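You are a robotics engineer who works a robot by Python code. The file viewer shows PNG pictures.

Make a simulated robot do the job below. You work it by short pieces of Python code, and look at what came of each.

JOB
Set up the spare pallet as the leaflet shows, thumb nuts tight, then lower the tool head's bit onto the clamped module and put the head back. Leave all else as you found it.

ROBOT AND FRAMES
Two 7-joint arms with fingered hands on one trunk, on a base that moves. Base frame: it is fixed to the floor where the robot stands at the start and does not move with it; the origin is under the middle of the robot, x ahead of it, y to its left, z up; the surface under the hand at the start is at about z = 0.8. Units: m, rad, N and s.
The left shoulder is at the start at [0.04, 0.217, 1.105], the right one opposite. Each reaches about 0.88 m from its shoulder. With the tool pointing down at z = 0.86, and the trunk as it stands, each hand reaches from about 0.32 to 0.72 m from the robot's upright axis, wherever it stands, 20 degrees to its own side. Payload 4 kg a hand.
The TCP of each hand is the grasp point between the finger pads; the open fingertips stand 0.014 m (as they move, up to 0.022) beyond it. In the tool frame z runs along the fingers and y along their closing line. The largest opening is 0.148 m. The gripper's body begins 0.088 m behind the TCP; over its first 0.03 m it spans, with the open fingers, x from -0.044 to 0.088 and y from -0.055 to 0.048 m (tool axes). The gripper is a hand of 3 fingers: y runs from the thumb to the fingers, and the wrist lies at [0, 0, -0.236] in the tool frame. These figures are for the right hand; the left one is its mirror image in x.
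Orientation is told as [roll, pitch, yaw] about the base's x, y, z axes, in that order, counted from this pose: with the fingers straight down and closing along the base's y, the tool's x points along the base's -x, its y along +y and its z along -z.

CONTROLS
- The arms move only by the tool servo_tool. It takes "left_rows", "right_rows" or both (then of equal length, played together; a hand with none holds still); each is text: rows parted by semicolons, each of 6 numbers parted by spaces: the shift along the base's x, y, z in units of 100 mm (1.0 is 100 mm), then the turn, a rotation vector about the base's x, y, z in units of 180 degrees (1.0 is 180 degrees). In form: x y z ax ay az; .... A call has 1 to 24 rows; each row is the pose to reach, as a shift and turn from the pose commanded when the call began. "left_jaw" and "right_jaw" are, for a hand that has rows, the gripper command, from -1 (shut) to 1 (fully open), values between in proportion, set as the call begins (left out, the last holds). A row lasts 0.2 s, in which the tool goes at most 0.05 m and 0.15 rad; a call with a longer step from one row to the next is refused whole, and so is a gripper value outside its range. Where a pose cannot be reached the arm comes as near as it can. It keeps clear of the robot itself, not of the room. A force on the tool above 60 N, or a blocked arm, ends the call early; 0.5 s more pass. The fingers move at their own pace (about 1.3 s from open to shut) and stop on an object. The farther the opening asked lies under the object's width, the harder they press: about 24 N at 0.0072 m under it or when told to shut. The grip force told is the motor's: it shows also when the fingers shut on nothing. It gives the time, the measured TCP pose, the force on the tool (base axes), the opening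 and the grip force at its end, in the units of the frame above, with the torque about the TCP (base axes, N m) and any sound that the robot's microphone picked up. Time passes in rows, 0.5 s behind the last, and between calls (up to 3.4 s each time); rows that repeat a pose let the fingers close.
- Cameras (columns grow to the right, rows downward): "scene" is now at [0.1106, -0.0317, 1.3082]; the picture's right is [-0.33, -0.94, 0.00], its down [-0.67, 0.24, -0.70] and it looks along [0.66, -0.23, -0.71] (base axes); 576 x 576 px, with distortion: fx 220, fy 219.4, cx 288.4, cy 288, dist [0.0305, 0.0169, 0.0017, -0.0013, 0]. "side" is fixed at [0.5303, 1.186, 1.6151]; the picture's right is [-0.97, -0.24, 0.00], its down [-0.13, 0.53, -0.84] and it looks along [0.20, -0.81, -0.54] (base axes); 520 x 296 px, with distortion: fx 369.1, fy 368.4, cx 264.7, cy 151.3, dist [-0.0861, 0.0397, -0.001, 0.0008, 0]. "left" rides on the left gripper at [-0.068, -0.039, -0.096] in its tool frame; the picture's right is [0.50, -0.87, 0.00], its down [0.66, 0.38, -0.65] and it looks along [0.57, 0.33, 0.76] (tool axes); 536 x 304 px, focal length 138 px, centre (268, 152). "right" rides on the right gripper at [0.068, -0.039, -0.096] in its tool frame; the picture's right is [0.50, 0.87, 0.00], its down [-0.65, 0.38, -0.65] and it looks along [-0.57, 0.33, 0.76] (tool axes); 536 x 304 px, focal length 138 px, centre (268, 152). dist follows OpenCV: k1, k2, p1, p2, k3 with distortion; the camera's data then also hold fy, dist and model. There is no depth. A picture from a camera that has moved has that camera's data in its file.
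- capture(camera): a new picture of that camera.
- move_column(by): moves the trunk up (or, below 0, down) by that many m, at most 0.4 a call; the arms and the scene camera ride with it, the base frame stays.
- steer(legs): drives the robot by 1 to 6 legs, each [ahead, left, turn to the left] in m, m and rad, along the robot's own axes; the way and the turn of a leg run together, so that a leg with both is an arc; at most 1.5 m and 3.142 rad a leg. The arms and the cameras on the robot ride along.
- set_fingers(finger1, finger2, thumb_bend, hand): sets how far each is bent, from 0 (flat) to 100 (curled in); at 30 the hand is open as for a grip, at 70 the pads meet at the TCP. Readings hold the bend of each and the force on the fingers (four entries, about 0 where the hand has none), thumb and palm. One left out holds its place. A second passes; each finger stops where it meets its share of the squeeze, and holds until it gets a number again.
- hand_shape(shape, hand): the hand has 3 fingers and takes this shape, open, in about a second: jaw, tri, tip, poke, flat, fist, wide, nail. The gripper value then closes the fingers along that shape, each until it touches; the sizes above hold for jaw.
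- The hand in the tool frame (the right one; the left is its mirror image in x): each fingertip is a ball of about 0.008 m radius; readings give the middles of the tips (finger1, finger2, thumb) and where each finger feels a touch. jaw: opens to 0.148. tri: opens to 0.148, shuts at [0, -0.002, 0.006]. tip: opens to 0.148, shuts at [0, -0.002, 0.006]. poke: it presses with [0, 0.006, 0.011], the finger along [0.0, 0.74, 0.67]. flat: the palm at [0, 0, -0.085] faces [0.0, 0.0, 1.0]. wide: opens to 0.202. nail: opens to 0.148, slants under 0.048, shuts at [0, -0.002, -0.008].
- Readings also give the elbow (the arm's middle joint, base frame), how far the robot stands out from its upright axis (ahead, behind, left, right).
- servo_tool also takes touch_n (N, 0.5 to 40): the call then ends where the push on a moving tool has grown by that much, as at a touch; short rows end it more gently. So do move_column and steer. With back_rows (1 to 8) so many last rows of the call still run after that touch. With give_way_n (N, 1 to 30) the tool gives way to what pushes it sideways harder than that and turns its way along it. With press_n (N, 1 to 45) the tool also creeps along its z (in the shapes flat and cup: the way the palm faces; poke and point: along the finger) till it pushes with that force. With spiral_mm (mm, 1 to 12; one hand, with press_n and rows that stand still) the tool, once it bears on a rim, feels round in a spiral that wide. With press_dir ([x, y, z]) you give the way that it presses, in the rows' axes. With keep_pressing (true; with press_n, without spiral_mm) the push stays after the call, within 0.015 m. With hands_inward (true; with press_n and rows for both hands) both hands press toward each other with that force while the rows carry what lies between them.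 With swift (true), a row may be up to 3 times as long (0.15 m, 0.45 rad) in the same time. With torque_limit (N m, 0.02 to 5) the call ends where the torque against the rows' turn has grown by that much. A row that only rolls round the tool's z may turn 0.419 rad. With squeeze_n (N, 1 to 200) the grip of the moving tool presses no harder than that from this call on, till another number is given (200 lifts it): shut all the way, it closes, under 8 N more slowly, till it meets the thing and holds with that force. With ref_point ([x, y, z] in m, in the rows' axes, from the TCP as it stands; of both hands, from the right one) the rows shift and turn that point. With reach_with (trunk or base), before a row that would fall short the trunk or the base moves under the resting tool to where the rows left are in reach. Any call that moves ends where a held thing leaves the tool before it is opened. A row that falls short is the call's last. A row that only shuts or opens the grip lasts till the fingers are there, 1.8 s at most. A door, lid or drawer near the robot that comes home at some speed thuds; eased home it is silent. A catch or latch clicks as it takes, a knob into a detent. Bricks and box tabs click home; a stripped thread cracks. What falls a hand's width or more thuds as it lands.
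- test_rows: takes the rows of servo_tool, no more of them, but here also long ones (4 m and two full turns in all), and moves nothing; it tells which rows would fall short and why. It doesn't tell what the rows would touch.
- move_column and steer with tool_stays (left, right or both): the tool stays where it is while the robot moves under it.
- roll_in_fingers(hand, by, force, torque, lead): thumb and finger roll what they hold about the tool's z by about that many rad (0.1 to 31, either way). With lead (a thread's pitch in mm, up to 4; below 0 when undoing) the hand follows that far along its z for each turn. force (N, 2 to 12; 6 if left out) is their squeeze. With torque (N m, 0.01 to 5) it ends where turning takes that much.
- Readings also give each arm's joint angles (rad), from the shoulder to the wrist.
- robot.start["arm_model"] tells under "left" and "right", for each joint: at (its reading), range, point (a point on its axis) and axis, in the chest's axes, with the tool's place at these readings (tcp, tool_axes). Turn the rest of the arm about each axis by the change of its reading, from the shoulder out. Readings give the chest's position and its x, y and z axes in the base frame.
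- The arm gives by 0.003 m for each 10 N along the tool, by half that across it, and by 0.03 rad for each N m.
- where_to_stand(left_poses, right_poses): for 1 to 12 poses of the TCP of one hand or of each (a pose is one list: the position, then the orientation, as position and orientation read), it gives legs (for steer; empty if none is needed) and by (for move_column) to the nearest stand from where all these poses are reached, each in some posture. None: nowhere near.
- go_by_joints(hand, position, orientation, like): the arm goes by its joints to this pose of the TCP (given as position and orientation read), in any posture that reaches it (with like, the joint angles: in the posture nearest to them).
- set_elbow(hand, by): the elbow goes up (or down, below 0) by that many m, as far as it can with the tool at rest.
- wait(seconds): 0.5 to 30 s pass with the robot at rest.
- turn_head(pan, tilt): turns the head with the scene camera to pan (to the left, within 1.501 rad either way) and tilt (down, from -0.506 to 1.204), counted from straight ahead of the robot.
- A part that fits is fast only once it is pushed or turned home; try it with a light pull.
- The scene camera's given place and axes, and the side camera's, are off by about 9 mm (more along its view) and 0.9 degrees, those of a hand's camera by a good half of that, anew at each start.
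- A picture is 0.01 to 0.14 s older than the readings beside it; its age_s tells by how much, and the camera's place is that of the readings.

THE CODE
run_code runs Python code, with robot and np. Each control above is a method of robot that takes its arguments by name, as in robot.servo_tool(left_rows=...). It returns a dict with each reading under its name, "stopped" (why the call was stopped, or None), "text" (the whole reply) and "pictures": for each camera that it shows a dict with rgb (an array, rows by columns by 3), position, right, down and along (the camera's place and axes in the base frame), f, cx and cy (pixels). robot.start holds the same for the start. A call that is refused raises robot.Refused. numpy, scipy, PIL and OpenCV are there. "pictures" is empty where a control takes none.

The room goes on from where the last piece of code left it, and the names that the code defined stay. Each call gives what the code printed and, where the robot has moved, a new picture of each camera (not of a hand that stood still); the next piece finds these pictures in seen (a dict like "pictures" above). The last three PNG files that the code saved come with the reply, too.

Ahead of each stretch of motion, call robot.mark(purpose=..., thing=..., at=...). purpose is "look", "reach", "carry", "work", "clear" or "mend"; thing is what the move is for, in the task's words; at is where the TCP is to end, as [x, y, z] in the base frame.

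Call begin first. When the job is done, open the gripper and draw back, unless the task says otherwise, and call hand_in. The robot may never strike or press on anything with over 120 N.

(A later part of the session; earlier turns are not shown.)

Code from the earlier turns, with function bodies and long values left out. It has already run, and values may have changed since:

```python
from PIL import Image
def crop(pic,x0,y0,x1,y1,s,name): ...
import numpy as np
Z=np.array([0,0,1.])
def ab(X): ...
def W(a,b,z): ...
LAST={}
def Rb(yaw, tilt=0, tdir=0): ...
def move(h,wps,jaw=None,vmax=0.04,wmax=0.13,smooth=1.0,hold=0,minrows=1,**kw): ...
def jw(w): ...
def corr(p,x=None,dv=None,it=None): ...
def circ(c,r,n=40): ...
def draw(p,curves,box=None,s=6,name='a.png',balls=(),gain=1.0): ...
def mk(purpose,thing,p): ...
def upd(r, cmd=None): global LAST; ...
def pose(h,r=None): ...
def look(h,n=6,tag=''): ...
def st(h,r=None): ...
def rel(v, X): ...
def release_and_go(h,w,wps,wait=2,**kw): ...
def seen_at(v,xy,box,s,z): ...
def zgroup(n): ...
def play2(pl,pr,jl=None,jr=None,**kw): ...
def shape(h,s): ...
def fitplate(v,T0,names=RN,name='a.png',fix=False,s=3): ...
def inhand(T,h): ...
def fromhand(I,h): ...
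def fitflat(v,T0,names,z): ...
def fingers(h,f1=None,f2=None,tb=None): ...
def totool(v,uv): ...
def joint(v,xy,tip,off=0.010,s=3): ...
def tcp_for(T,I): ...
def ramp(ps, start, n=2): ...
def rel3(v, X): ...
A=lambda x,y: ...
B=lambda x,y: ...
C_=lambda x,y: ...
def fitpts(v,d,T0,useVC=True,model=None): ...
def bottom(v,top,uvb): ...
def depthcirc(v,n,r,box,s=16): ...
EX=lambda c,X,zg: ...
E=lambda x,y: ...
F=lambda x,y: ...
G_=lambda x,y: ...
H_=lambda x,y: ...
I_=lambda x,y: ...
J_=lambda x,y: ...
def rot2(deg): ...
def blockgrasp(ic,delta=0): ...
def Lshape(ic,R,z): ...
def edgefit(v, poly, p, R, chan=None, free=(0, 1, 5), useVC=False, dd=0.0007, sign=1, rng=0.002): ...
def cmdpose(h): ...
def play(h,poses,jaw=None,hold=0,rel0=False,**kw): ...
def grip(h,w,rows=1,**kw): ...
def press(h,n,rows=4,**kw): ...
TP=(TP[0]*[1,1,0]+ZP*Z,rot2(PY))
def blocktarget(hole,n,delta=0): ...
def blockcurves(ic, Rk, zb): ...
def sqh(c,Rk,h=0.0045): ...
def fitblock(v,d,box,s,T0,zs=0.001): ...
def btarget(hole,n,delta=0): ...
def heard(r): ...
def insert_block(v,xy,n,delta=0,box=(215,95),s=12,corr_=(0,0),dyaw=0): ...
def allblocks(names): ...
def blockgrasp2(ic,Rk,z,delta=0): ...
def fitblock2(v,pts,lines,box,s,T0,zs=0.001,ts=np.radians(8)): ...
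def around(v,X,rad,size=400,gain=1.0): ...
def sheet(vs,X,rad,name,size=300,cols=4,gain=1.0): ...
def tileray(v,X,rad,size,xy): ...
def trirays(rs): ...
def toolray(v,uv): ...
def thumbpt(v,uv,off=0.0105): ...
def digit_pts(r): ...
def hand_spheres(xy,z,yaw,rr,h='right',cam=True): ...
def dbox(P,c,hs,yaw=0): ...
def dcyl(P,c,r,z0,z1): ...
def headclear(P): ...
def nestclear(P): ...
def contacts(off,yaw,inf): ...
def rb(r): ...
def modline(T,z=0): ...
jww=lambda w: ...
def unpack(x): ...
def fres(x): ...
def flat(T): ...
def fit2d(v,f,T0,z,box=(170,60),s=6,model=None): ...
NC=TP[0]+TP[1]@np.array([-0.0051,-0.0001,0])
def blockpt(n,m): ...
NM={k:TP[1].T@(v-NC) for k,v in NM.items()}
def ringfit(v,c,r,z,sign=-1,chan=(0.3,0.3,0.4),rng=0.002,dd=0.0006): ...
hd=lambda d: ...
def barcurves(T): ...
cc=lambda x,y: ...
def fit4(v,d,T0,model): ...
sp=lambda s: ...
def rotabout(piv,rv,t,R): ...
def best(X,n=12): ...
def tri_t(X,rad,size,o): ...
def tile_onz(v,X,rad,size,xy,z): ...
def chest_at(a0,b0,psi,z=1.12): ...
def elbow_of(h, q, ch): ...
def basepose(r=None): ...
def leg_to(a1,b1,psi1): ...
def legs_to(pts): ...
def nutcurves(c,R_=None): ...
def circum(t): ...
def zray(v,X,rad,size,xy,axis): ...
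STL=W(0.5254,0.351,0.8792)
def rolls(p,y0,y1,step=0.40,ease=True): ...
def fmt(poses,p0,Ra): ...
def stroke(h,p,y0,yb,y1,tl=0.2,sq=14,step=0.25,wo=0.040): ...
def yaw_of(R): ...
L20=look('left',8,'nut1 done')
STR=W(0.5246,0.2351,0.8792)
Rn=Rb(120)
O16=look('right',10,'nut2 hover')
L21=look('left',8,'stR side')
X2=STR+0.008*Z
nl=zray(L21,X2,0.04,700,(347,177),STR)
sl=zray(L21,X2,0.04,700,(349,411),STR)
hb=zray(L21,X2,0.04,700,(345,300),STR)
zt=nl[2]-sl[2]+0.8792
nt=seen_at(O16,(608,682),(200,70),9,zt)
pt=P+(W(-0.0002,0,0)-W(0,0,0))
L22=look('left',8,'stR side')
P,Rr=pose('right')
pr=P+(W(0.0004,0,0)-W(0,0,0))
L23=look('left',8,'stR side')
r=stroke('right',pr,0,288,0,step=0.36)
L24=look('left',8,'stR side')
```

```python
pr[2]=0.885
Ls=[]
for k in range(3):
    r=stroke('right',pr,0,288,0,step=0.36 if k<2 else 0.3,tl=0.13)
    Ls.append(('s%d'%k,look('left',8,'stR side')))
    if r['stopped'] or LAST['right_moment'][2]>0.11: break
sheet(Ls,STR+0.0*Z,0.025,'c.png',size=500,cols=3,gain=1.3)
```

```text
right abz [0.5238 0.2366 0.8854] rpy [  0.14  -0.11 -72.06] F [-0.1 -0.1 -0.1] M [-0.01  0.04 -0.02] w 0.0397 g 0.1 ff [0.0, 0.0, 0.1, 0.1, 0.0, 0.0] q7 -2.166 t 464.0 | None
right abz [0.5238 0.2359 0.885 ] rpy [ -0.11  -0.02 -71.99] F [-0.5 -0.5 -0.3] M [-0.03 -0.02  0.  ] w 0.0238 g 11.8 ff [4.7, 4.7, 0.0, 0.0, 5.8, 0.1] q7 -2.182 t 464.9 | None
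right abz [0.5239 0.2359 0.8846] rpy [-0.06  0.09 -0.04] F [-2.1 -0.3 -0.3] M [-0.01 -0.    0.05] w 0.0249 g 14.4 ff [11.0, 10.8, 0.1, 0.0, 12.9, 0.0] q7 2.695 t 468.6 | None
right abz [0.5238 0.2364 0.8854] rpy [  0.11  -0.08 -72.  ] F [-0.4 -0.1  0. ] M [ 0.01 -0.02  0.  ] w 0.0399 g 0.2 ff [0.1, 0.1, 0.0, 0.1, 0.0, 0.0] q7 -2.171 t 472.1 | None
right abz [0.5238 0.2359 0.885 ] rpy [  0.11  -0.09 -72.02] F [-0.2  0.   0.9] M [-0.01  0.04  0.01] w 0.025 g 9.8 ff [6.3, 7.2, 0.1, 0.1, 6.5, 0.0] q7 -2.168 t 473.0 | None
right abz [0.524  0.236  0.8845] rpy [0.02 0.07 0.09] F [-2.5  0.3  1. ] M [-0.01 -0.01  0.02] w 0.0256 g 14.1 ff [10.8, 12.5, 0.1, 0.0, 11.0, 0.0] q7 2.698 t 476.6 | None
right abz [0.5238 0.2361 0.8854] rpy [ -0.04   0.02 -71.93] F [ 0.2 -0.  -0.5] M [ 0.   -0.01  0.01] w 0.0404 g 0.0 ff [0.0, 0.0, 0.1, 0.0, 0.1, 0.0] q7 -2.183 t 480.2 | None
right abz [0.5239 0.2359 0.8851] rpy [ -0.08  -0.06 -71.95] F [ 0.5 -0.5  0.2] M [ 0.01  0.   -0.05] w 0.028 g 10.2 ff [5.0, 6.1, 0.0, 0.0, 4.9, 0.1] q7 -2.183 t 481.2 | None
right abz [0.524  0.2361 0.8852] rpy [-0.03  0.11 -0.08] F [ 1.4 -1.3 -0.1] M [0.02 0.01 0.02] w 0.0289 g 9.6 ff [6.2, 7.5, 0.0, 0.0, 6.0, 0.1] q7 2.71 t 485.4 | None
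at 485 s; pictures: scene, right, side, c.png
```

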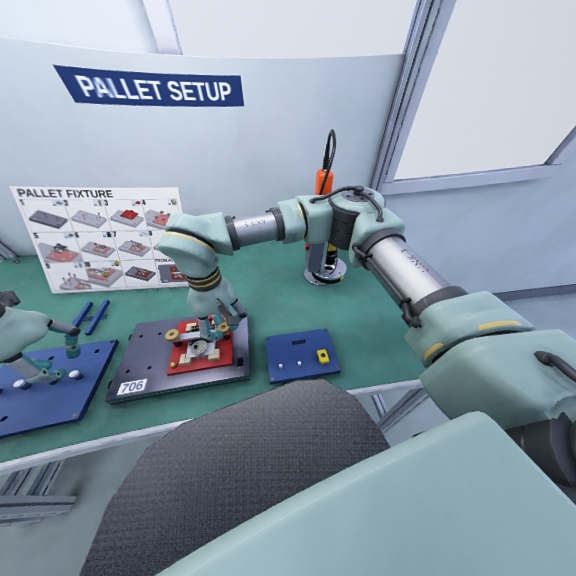

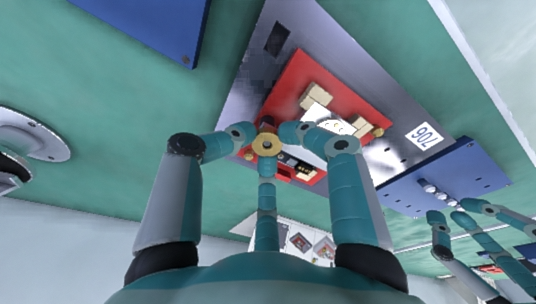

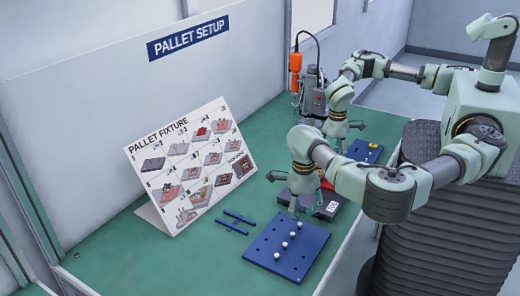

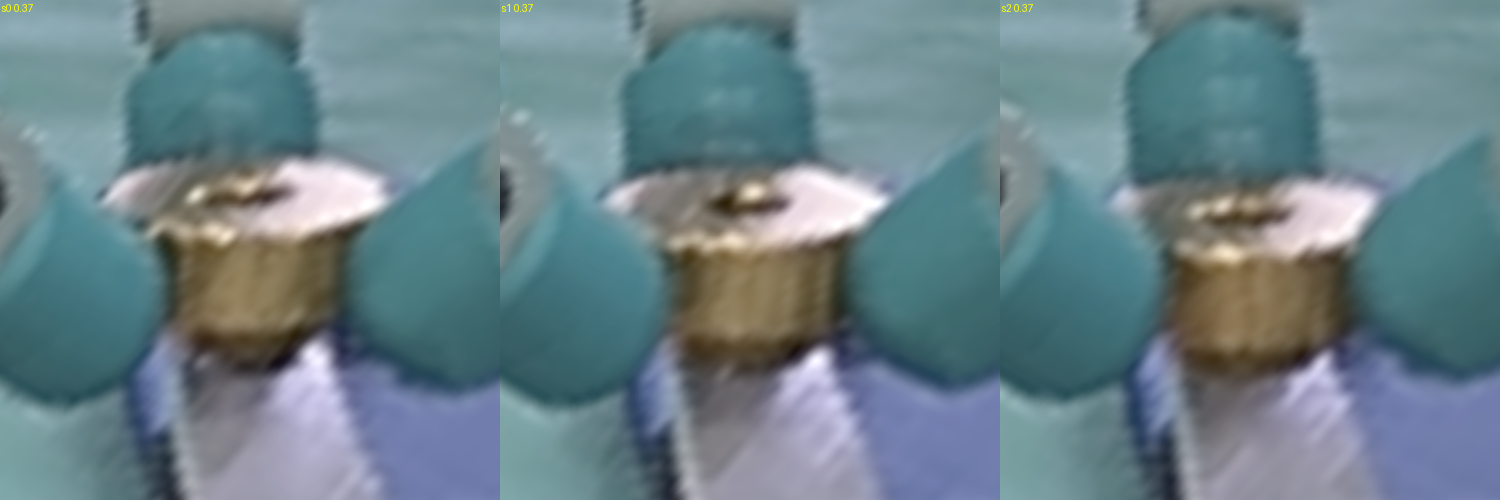

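```python
pr[2]=0.8842
r=play('right',[(pr+0.001*Z,Rb(0))]+rolls(pr+0.001*Z,0,268),jaw=jw(0.040),rel0=True); st('right')
r=play('right',[(pr,Rb(268))]*3,jaw=jw(0.020),squeeze_n=14,rel0=True); st('right')
r=play('right',rolls(pr,268,90,step=0.15),torque_limit=0.11,rel0=True); st('right',r)
L25=look('left',8,'stR side'); sheet([Ls[-1],('L25',L25)],STR+0.0*Z,0.025,'c.png',size=500,cols=2,gain=1.3); print(LAST['right_fingertips'])
```

```text
right abz [0.5241 0.2361 0.8852] rpy [  0.04  -0.11 -92.  ] F [-0.1 -0.3 -0.8] M [ 0.   -0.01  0.02] w 0.04 g 0.1 ff [0.0, 0.1, 0.1, 0.0, 0.0, 0.0] q7 -1.831 t 488.8 | None
right abz [0.5241 0.2362 0.8841] rpy [  0.02   0.07 -92.06] F [ 0.5 -0.9  0.2] M [-0.03 -0.01 -0.03] w 0.0272 g 9.9 ff [7.3, 8.1, 0.1, 0.0, 5.9, 0.0] q7 -1.82 t 489.9 | None
right abz [0.5237 0.2363 0.884 ] rpy [-0.02  0.03 90.13] F [ 0.7  0.8 -1.4] M [-0.02  0.02  0.13] w 0.0266 g 14.5 ff [10.9, 10.8, 0.1, 0.0, 10.4, 0.0] q7 1.218 t 495.4 | None
[[0.0172, 0.0088, 0.0051], [-0.0164, 0.0092, 0.005], [-0.0004, -0.0193, 0.0056]]
at 495 s; pictures: scene, right, side, c.png
```

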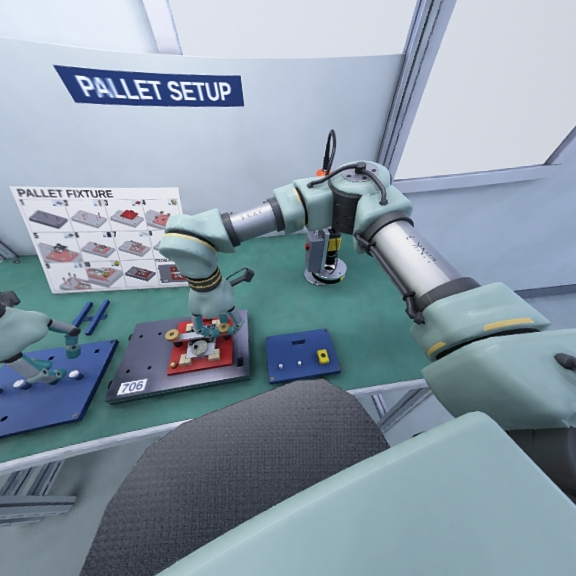

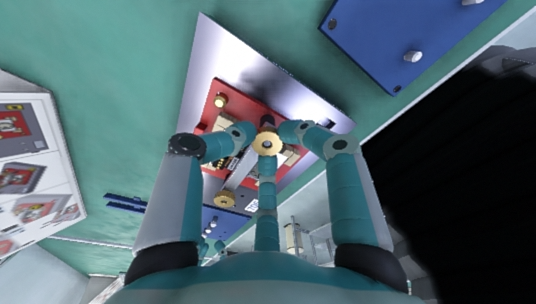

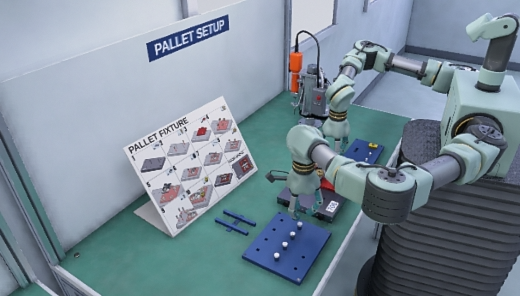

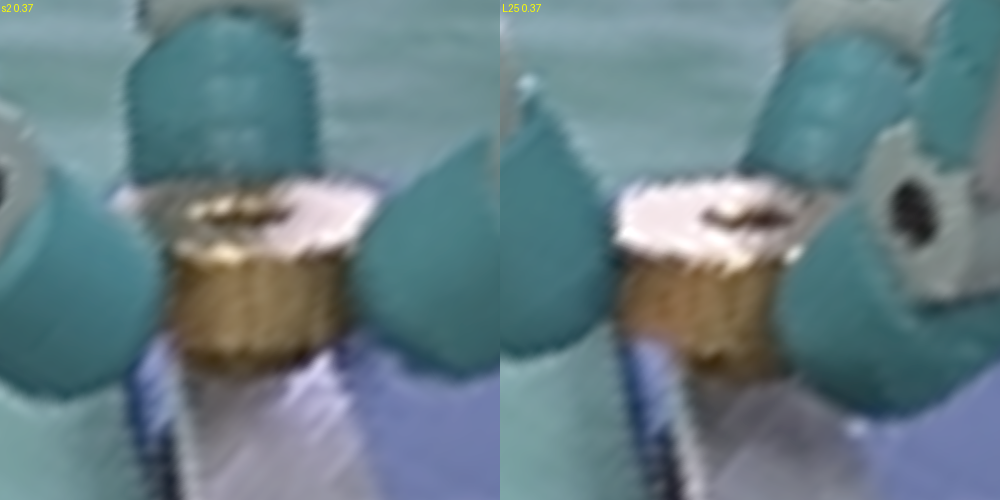

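```python
pl2=W(0.5240,0.2362,0.8818)
r=play('right',[(pr,Rb(90))]+rolls(pr,90,144)+[(pl2,Rb(144))],jaw=jw(0.040),rel0=True); st('right')
r=play('right',[(pl2,Rb(144))]*4,jaw=jw(0.011),squeeze_n=26,rel0=True); st('right'); print(LAST['right_fingertips'])
L26=look('left',12,'stR side')
r=play('right',rolls(pl2,144,122,step=0.06,ease=False),torque_limit=0.42,rel0=True); st('right',r); print(LAST['right_fingertips'])
L27=look('left',12,'stR side'); sheet([('L25',L25),('L26',L26),('L27',L27)],STR+0.0*Z,0.025,'c.png',size=500,cols=3,gain=1.3)
```

```text
right abz [0.5223 0.2356 0.8836] rpy [  0.25   0.12 143.73] F [-0.  -1.  -0.1] M [0.   0.   0.06] w 0.0419 g 0.1 ff [0.1, 0.1, 0.1, 0.0, 0.0, 0.0] q7 0.311 t 497.7 | None
right abz [0.5239 0.2352 0.8791] rpy [ -0.04  -0.03 144.21] F [-1.9 -0.2 -0.4] M [-0.02  0.04  0.02] w 0.0276 g 16.9 ff [14.0, 14.6, 0.1, 0.0, 13.3, 0.0] q7 0.304 t 499.1 | None
[[0.0156, 0.0088, 0.0046], [-0.0172, 0.0087, 0.0048], [-0.0002, -0.0184, 0.0039]]
right abz [0.524  0.2361 0.881 ] rpy [  0.07  -0.04 122.07] F [-2.8 -0.9 -4.5] M [0.01 0.04 0.14] w 0.0273 g 23.6 ff [20.6, 18.6, 0.0, 0.0, 17.6, 0.0] q7 0.674 t 500.9 | None
[[0.017, 0.0081, 0.0045], [-0.0158, 0.0104, 0.0039], [0.0, -0.0162, 0.004]]
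at 501 s; pictures: scene, right, side, c.png
```

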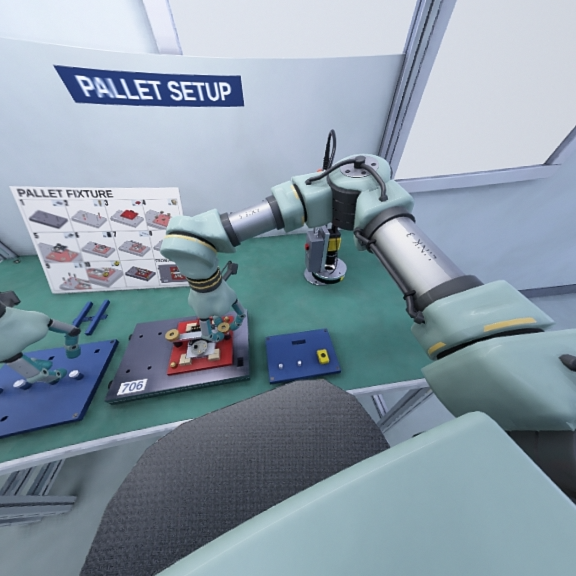

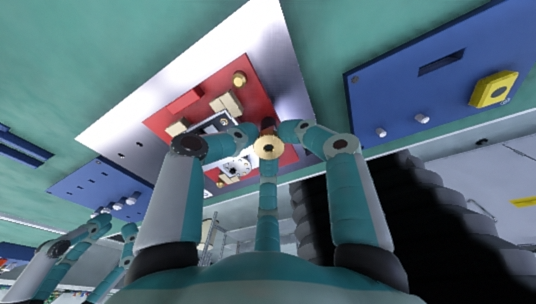

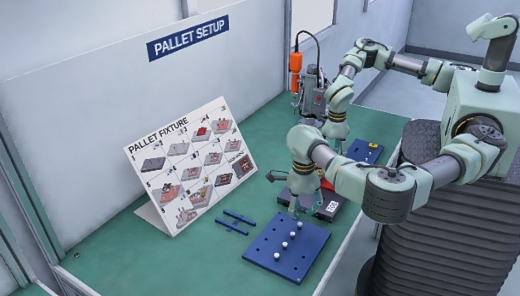

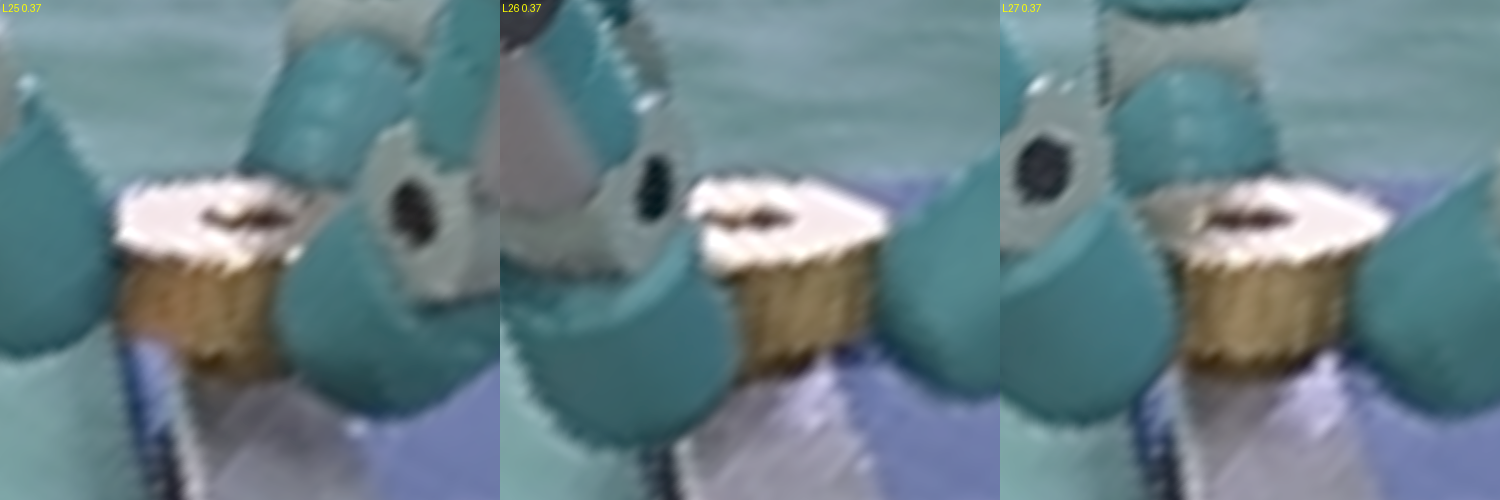

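```python
rows='; '.join('0 0 %.4f 0 0 %.5f'%(-0.012,-np.radians(30)*k/8/np.pi) for k in range(1,9))
r=upd(robot.servo_tool(right_rows=rows,torque_limit=0.28),None); st('right',r); print(LAST['right_fingertips'])
L28=look('left',12,'stR side'); sheet([('L26',L26),('L27',L27),('L28',L28)],STR+0.0*Z,0.025,'c.png',size=500,cols=3,gain=1.3)
```

```text
right abz [0.5249 0.2367 0.8802] rpy [ 0.07 -0.03 92.21] F [-0.4 -1.8 -1.1] M [-0.02  0.02  0.23] w 0.0259 g 23.8 ff [21.4, 17.9, 0.1, 0.1, 16.6, 0.1] q7 1.183 t 503.1 | None
[[0.0156, 0.0064, 0.0031], [-0.0133, 0.0091, 0.003], [0.0003, -0.0136, 0.0033]]
at 503 s; pictures: scene, right, side, c.png
```

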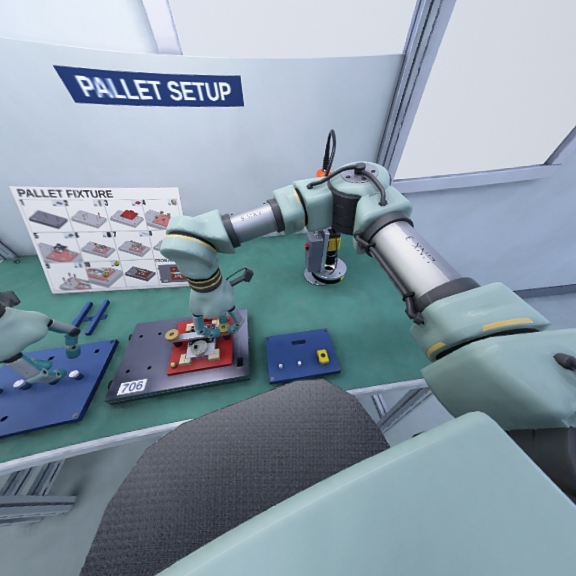

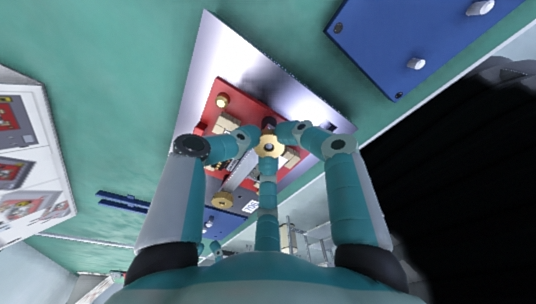

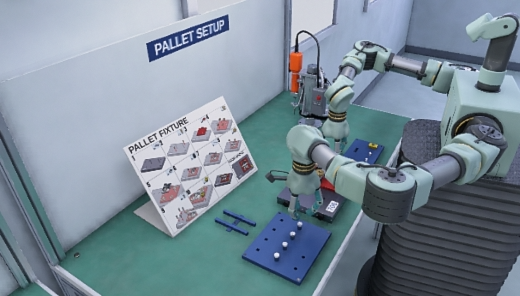

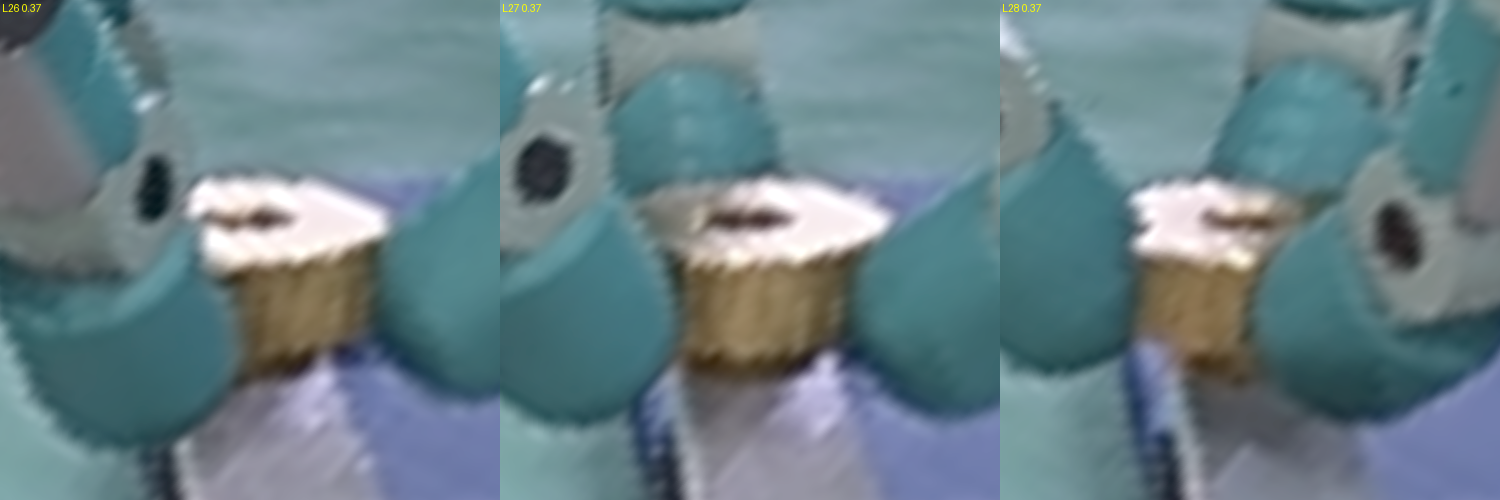

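```python
P,Rr=pose('right'); pl2=W(0.5245,0.2364,0.8812)
r=play('right',[(pl2,Rb(92))]+rolls(pl2,92,146,step=0.3),jaw=jw(0.040),rel0=True); st('right')
r=play('right',[(pl2,Rb(146))]*4,jaw=jw(0.011),squeeze_n=26,rel0=True); st('right'); print(LAST['right_fingertips'])
r=play('right',rolls(pl2,146,120,step=0.06,ease=False),torque_limit=0.42,rel0=True); st('right',r); print(LAST['right_fingertips'])
L29=look('left',12,'stR side'); sheet([('L27',L27),('L28',L28),('L29',L29)],STR+0.0*Z,0.025,'c.png',size=500,cols=3,gain=1.3)
```

```text
right abz [0.5246 0.2368 0.8817] rpy [ -0.05  -0.03 145.88] F [ 1.  -0.   0.1] M [ 0.02 -0.    0.02] w 0.0404 g 0.0 ff [0.0, 0.0, 0.0, 0.1, 0.0, 0.0] q7 0.274 t 504.9 | None
right abz [0.5248 0.2366 0.8816] rpy [  0.01  -0.04 146.02] F [ 0.9  0.3 -0.5] M [-0.04 -0.04 -0.02] w 0.0241 g 23.9 ff [19.9, 19.3, 0.0, 0.1, 18.4, 0.0] q7 0.271 t 506.1 | None
[[0.0152, 0.007, 0.0041], [-0.0138, 0.007, 0.0035], [0.0013, -0.0152, 0.0042]]
right abz [0.5248 0.2362 0.8819] rpy [ -0.1    0.05 120.03] F [ 3.3 -0.5  0.4] M [0.03 0.01 0.27] w 0.0231 g 24.1 ff [22.6, 23.8, 0.1, 0.0, 20.0, 0.1] q7 0.721 t 508.3 | None
[[0.0151, 0.0024, 0.0034], [-0.0123, 0.0122, 0.0049], [0.0013, -0.0152, 0.0042]]
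at 508 s; pictures: scene, right, side, c.png
```

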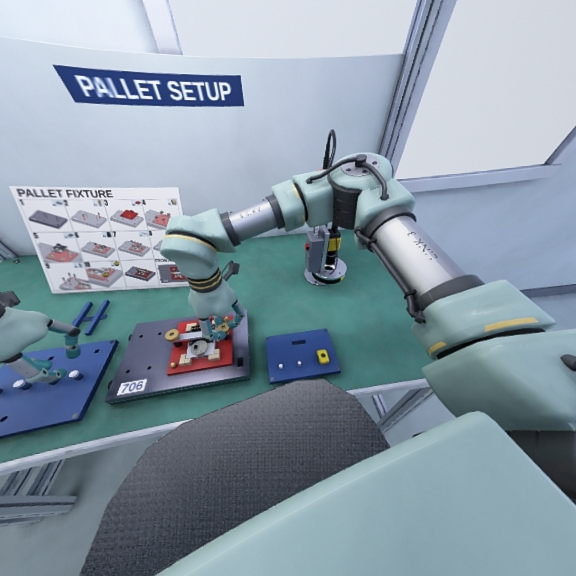

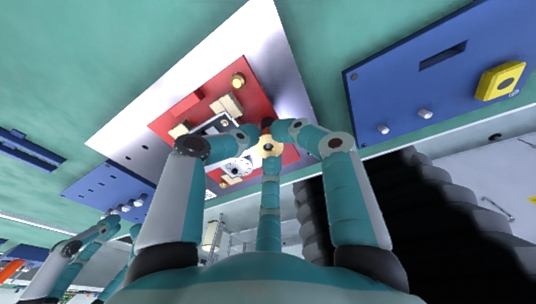

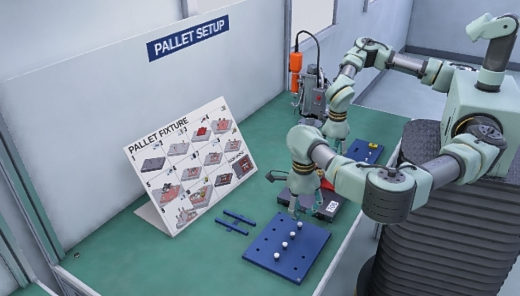

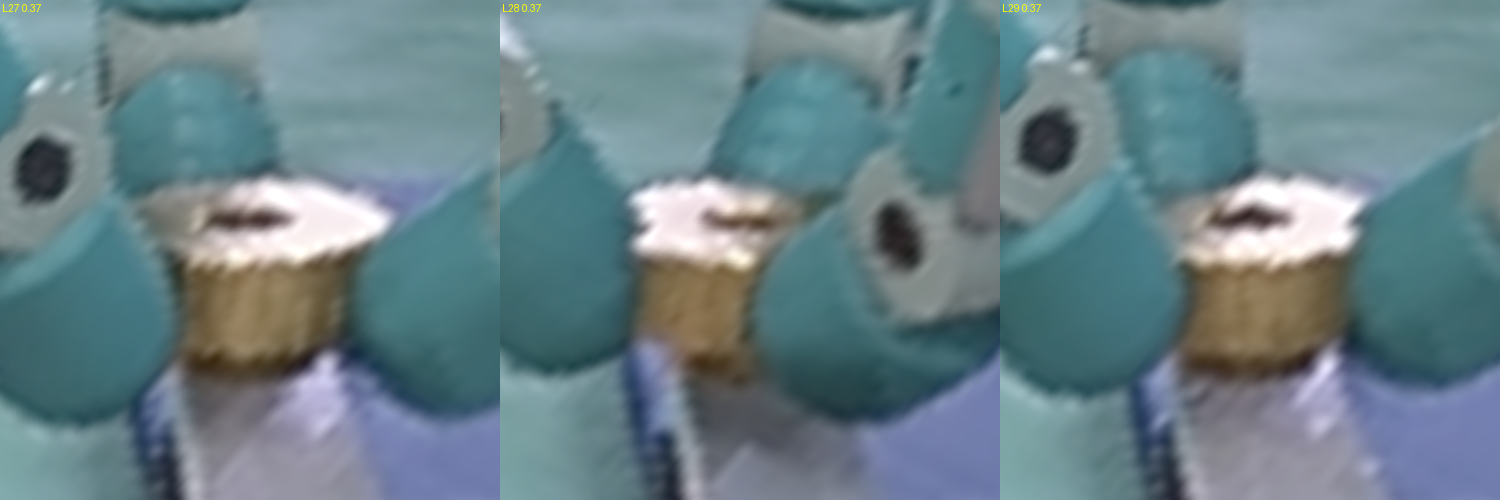

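```python
O17=look('right',16,'nut2 tight a')
r=play('right',rolls(pl2,120,110,step=0.05,ease=False),torque_limit=0.2,rel0=True); st('right',r); print(LAST['right_fingertips'],LAST['right_moment'])
O18=look('right',16,'nut2 tight b'); L30=look('left',12,'stR side')
a=crop(O17,240,115,295,170,13,'a.png'); b=crop(O18,240,115,295,170,13,'a.png'); Image.fromarray(np.hstack([a,b])).save('a.png')
sheet([('L29',L29),('L30',L30)],STR+0.0*Z,0.02,'c.png',size=600,cols=2,gain=1.3)
```

```text
right abz [0.5288 0.2401 0.8823] rpy [ -0.56  -0.37 109.82] F [10.4  8.9  0.1] M [ 0.03  0.01 -0.03] w 0.0068 g 16.3 ff [0.0, 0.0, 0.0, 0.1, 22.4, 0.0] q7 0.892 t 509.8 | None
[[-0.0112, 0.0042, -0.0081], [-0.0081, -0.0106, -0.0019], [0.0002, -0.0112, 0.0041]] [0.03, 0.0, -0.03]
at 510 s; pictures: scene, right, side, a.png, c.png
```

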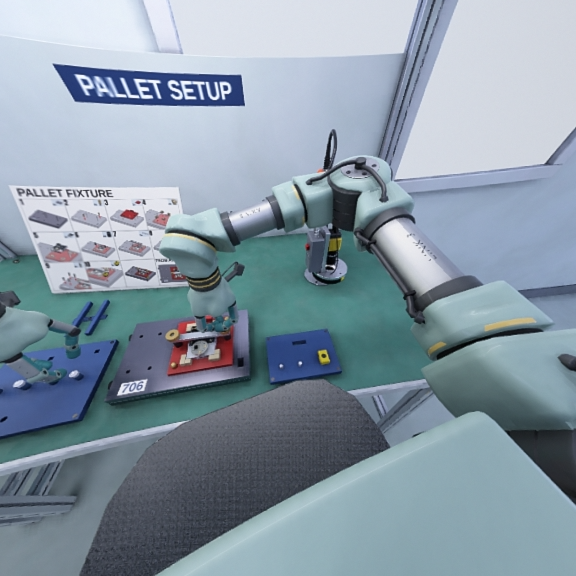

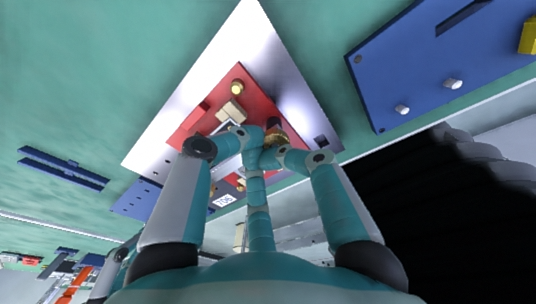

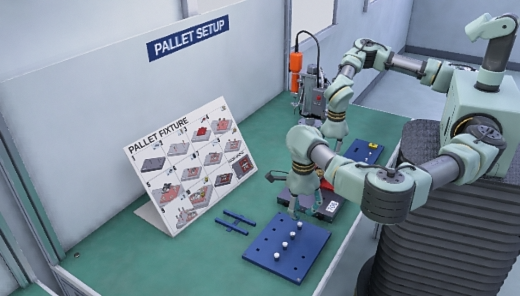

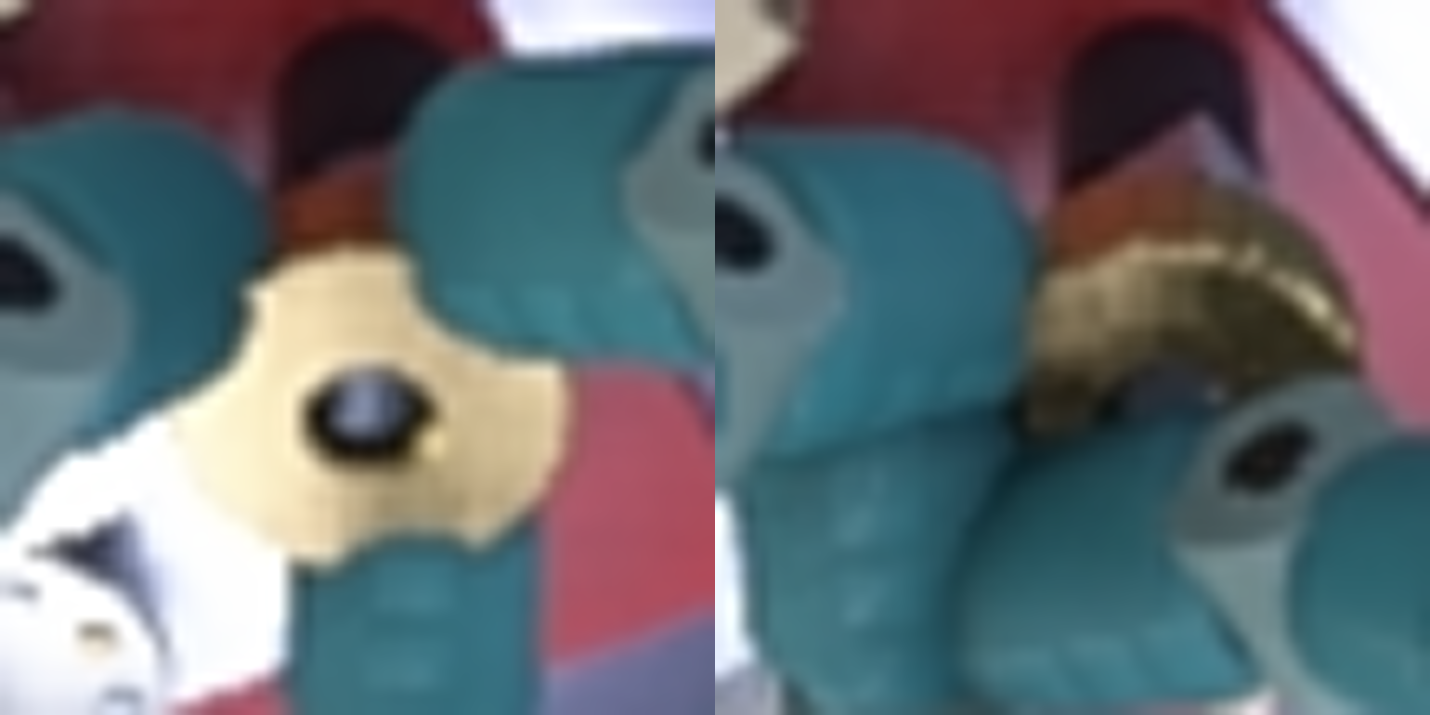

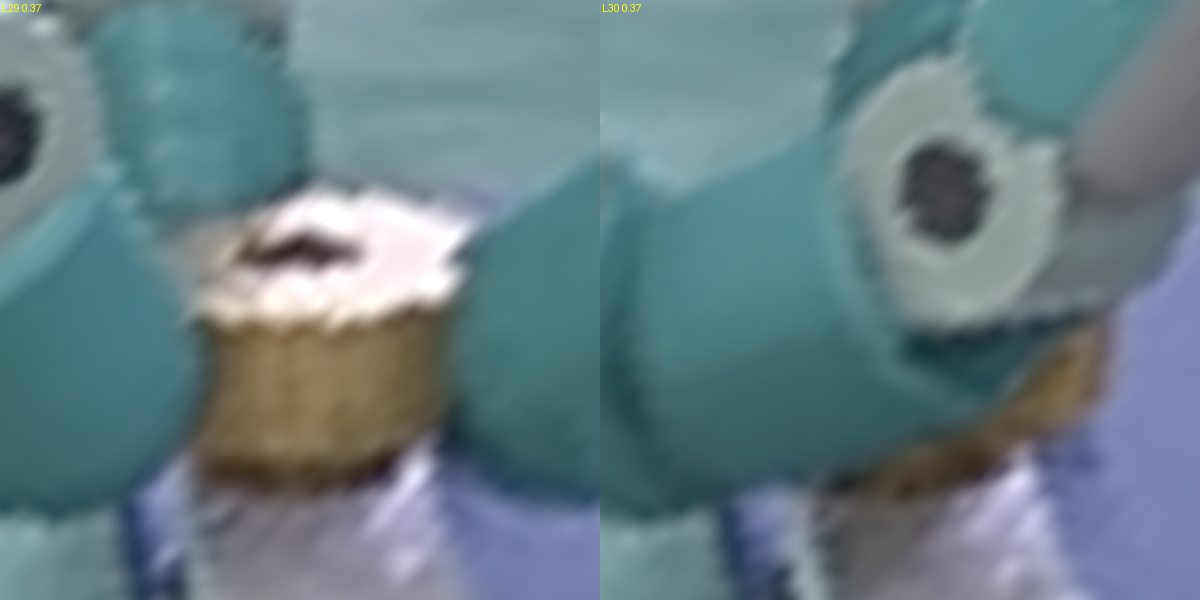

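```python
mk('mend','thumb nut',pl2)
pl3=W(0.5246,0.2364,0.8818)
ps=[(pl2+0.003*Z,Rb(110))]*3+[(pl2+0.003*Z,Rb(120)),(pl3,Rb(127)),(pl3,Rb(134)),(pl3,Rb(134))]
ps=[(pl2+0.003*Z,Rb(110))]*3+[(pl2+0.003*Z,Rb(118)),(pl2+0.002*Z,Rb(126)),(pl3,Rb(134)),(pl3,Rb(134))]
r=upd(robot.servo_tool(right_rows=fmt(ps,pl2,Rb(110)),right_jaw=jw(0.042)),{'right':ps[-1]}); st('right',r); print(LAST['right_fingertips'])
O19=look('right',12,'nut2 open'); q=corr(O19,None,np.zeros(6)); P,Rr=pose('right')
M=np.array([NC+TP[1]@NM[k] for k in NM])
draw(O19,[m[None] for m in M]+[circ(W(0.5246,0.2364,0.882),0.004)],box=(200,70,330,170),s=9,name='b.png')
L31=look('left',12,'stR side'); sheet([('L20',L20),('L31',L31)],STL+0.0*Z,0.04,'c.png',size=600,cols=2,gain=1.3)
```

```text
right abz [0.5242 0.2364 0.8819] rpy [  0.04   0.05 133.9 ] F [ 0.6  0.5 -0.4] M [ 0.04  0.   -0.04] w 0.0421 g 0.0 ff [0.0, 0.0, 0.0, 0.0, 0.0, 0.1] q7 0.482 t 511.6 | None
[[0.0259, 0.0152, 0.0065], [-0.0246, 0.0148, 0.0065], [-0.0001, -0.0299, 0.0058]]
at 512 s; pictures: scene, right, side, b.png, c.png
```

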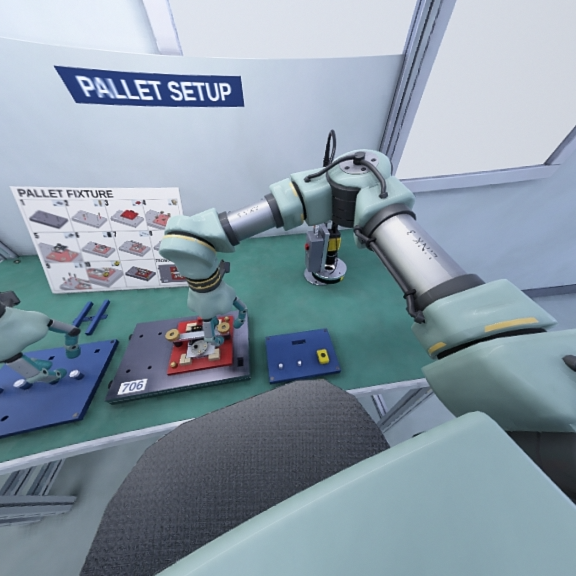

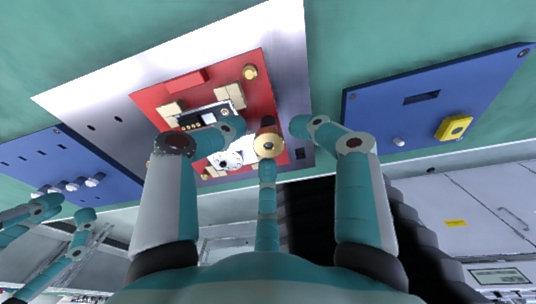

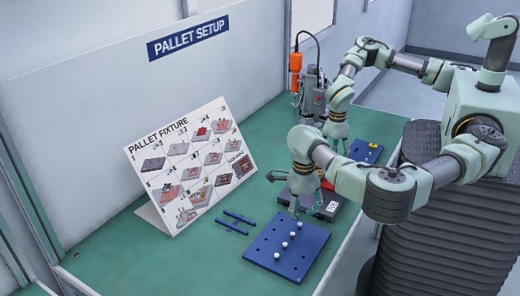

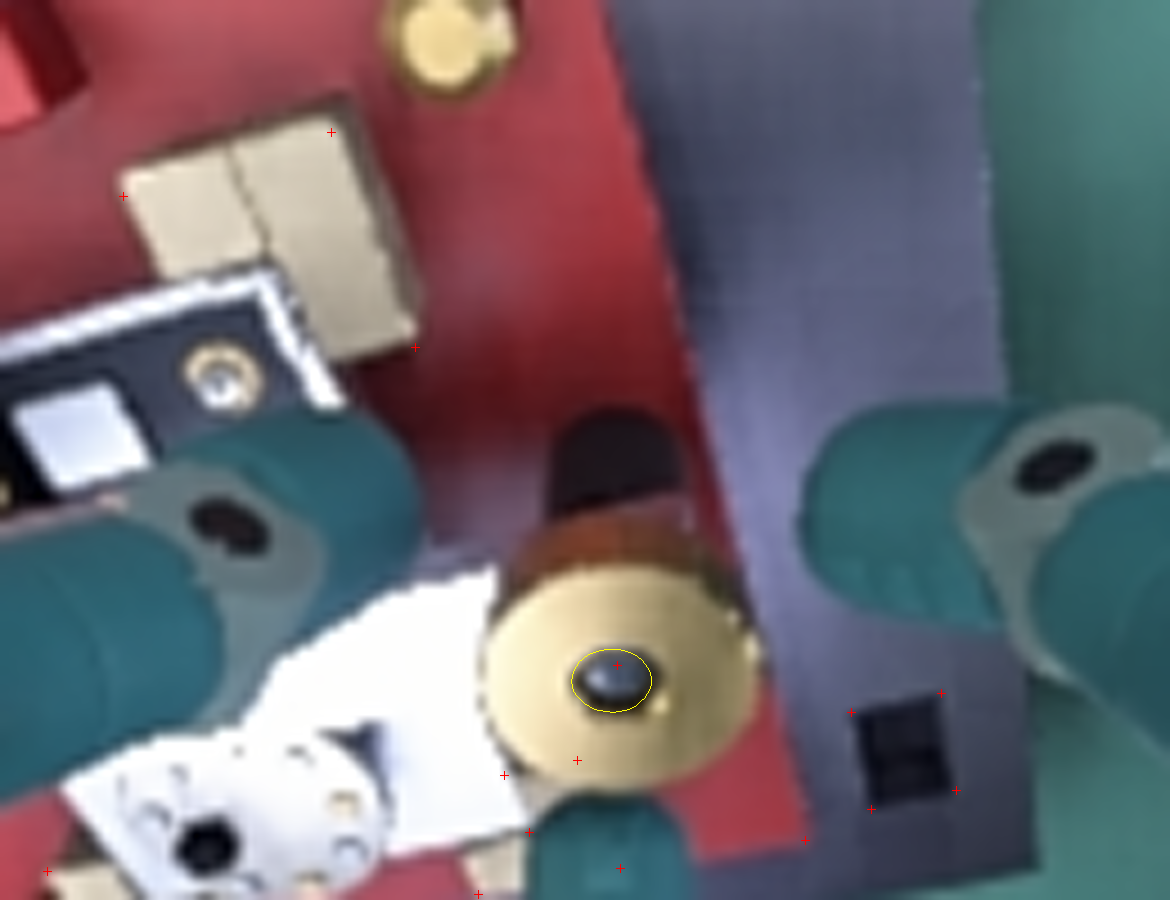

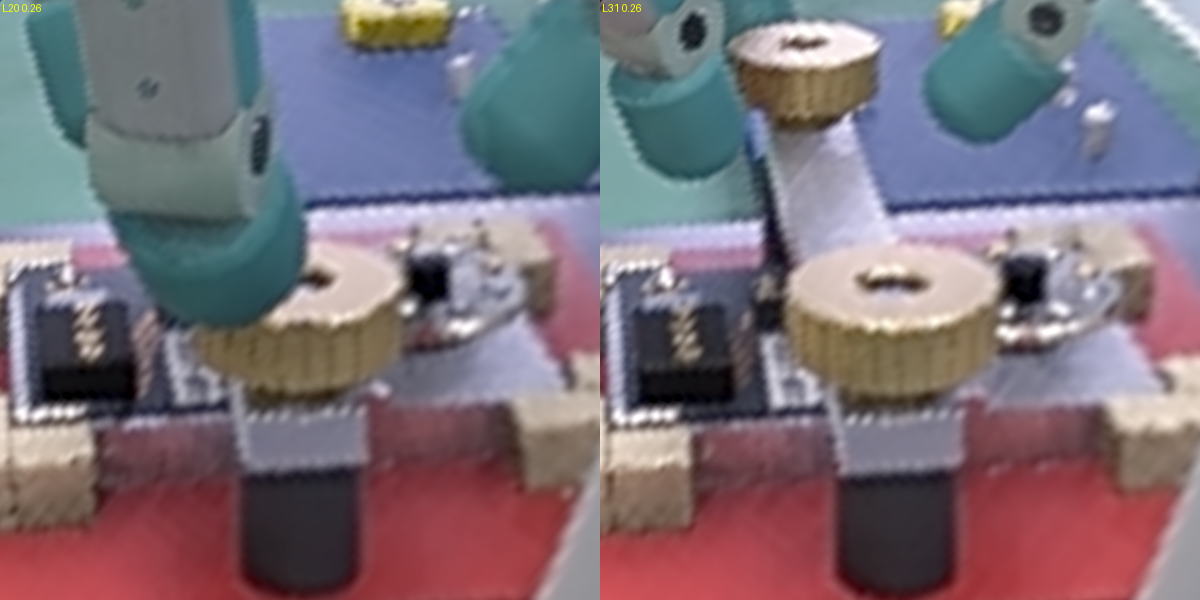

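```python
mk('work','thumb nut',pl3)
r=play('right',[(pl3,Rb(134))]*4,jaw=jw(0.011),squeeze_n=26,rel0=True); st('right'); print(LAST['right_fingertips'])
r=play('right',rolls(pl3,134,123,step=0.05,ease=False),rel0=True); st('right',r); print(LAST['right_fingertips'],LAST['right_moment'])
print([robot.capture(camera='side').get('right_moment') for _ in range(4)])
L32=look('left',12,'stR side'); sheet([('L31',L31),('L32',L32)],STR+0.0*Z,0.02,'c.png',size=600,cols=2,gain=1.3)
```

```text
right abz [0.5247 0.2363 0.8813] rpy [ -0.1   -0.03 133.94] F [ 1.6  1.9 -0.4] M [ 0.02 -0.07  0.07] w 0.0212 g 23.9 ff [22.2, 21.3, 0.1, 0.0, 23.5, 0.1] q7 0.485 t 512.8 | None
[[0.0173, 0.009, 0.006], [-0.0162, 0.0085, 0.005], [0.0, -0.0164, 0.0056]]
right abz [0.5243 0.2369 0.8814] rpy [ -0.03  -0.03 123.12] F [0.3 1.2 1. ] M [-0.02 -0.07  0.21] w 0.0215 g 24.5 ff [25.9, 20.7, 0.0, 0.0, 25.6, 0.0] q7 0.665 t 514.2 | None
[[0.0186, 0.0068, 0.0055], [-0.0139, 0.0113, 0.0049], [0.0, -0.0164, 0.0056]] [-0.04, -0.06, 0.21]
[None, None, None, None]
at 514 s; pictures: scene, right, side, c.png
```

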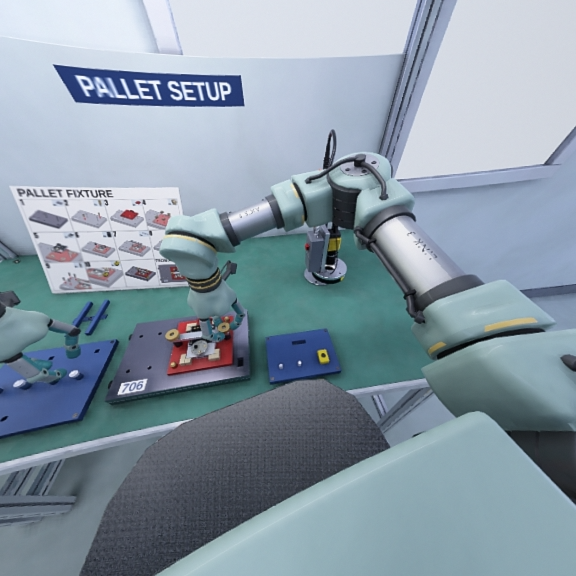

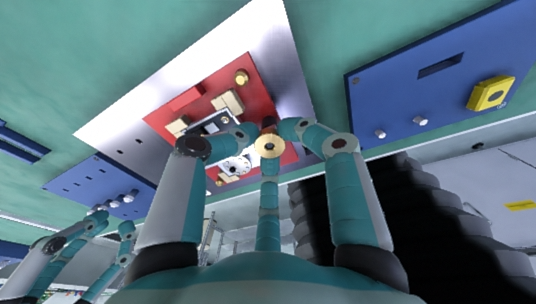

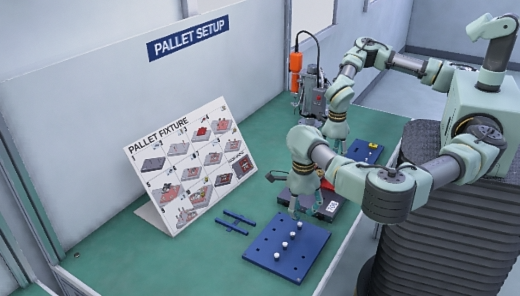

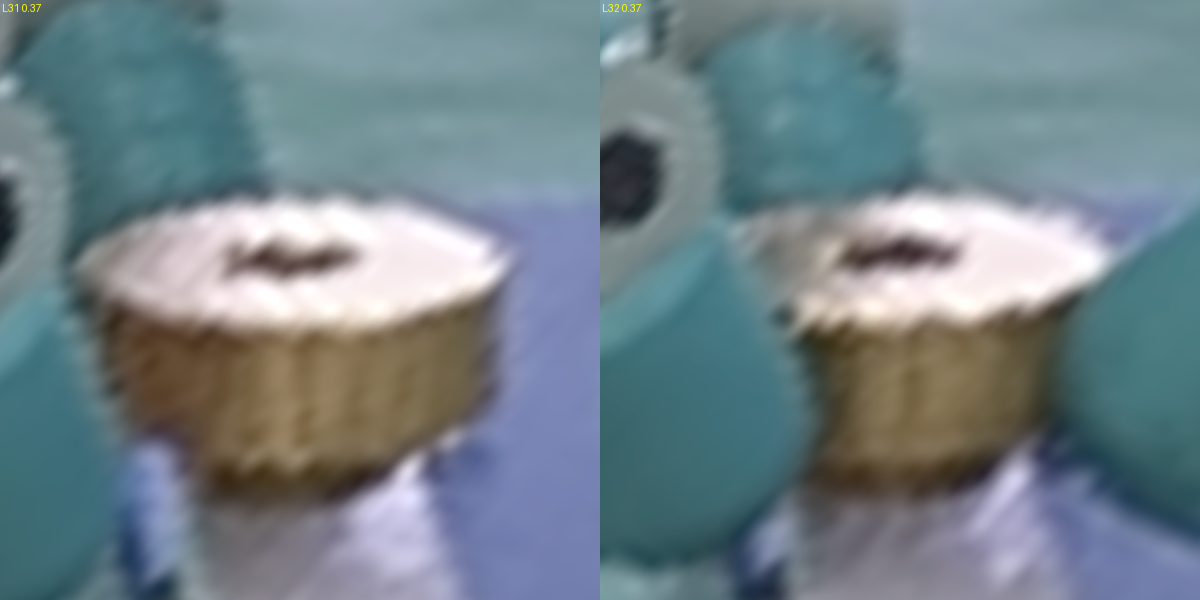

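```python
r=play('right',rolls(pl3,123,117,step=0.05,ease=False),rel0=True); st('right',r); T=np.array(LAST['right_fingertips']); print(T,np.degrees(np.arctan2(T[:,1],T[:,0])).round(1),LAST['right_moment'])
```

```text
right abz [0.5247 0.2363 0.8816] rpy [ -0.01   0.01 117.11] F [ 1.7  0.5 -0.6] M [ 0.05 -0.04  0.24] w 0.0216 g 24.1 ff [20.6, 23.8, 0.0, 0.1, 24.4, 0.0] q7 0.764 t 515.2 | None
[[ 0.0173  0.0071  0.0047]
 [-0.0153  0.0111  0.0061]
 [ 0.     -0.0164  0.0056]] [ 22.3 144.  -90. ] [0.04, -0.05, 0.24]
at 515 s; pictures: scene, right, side
```

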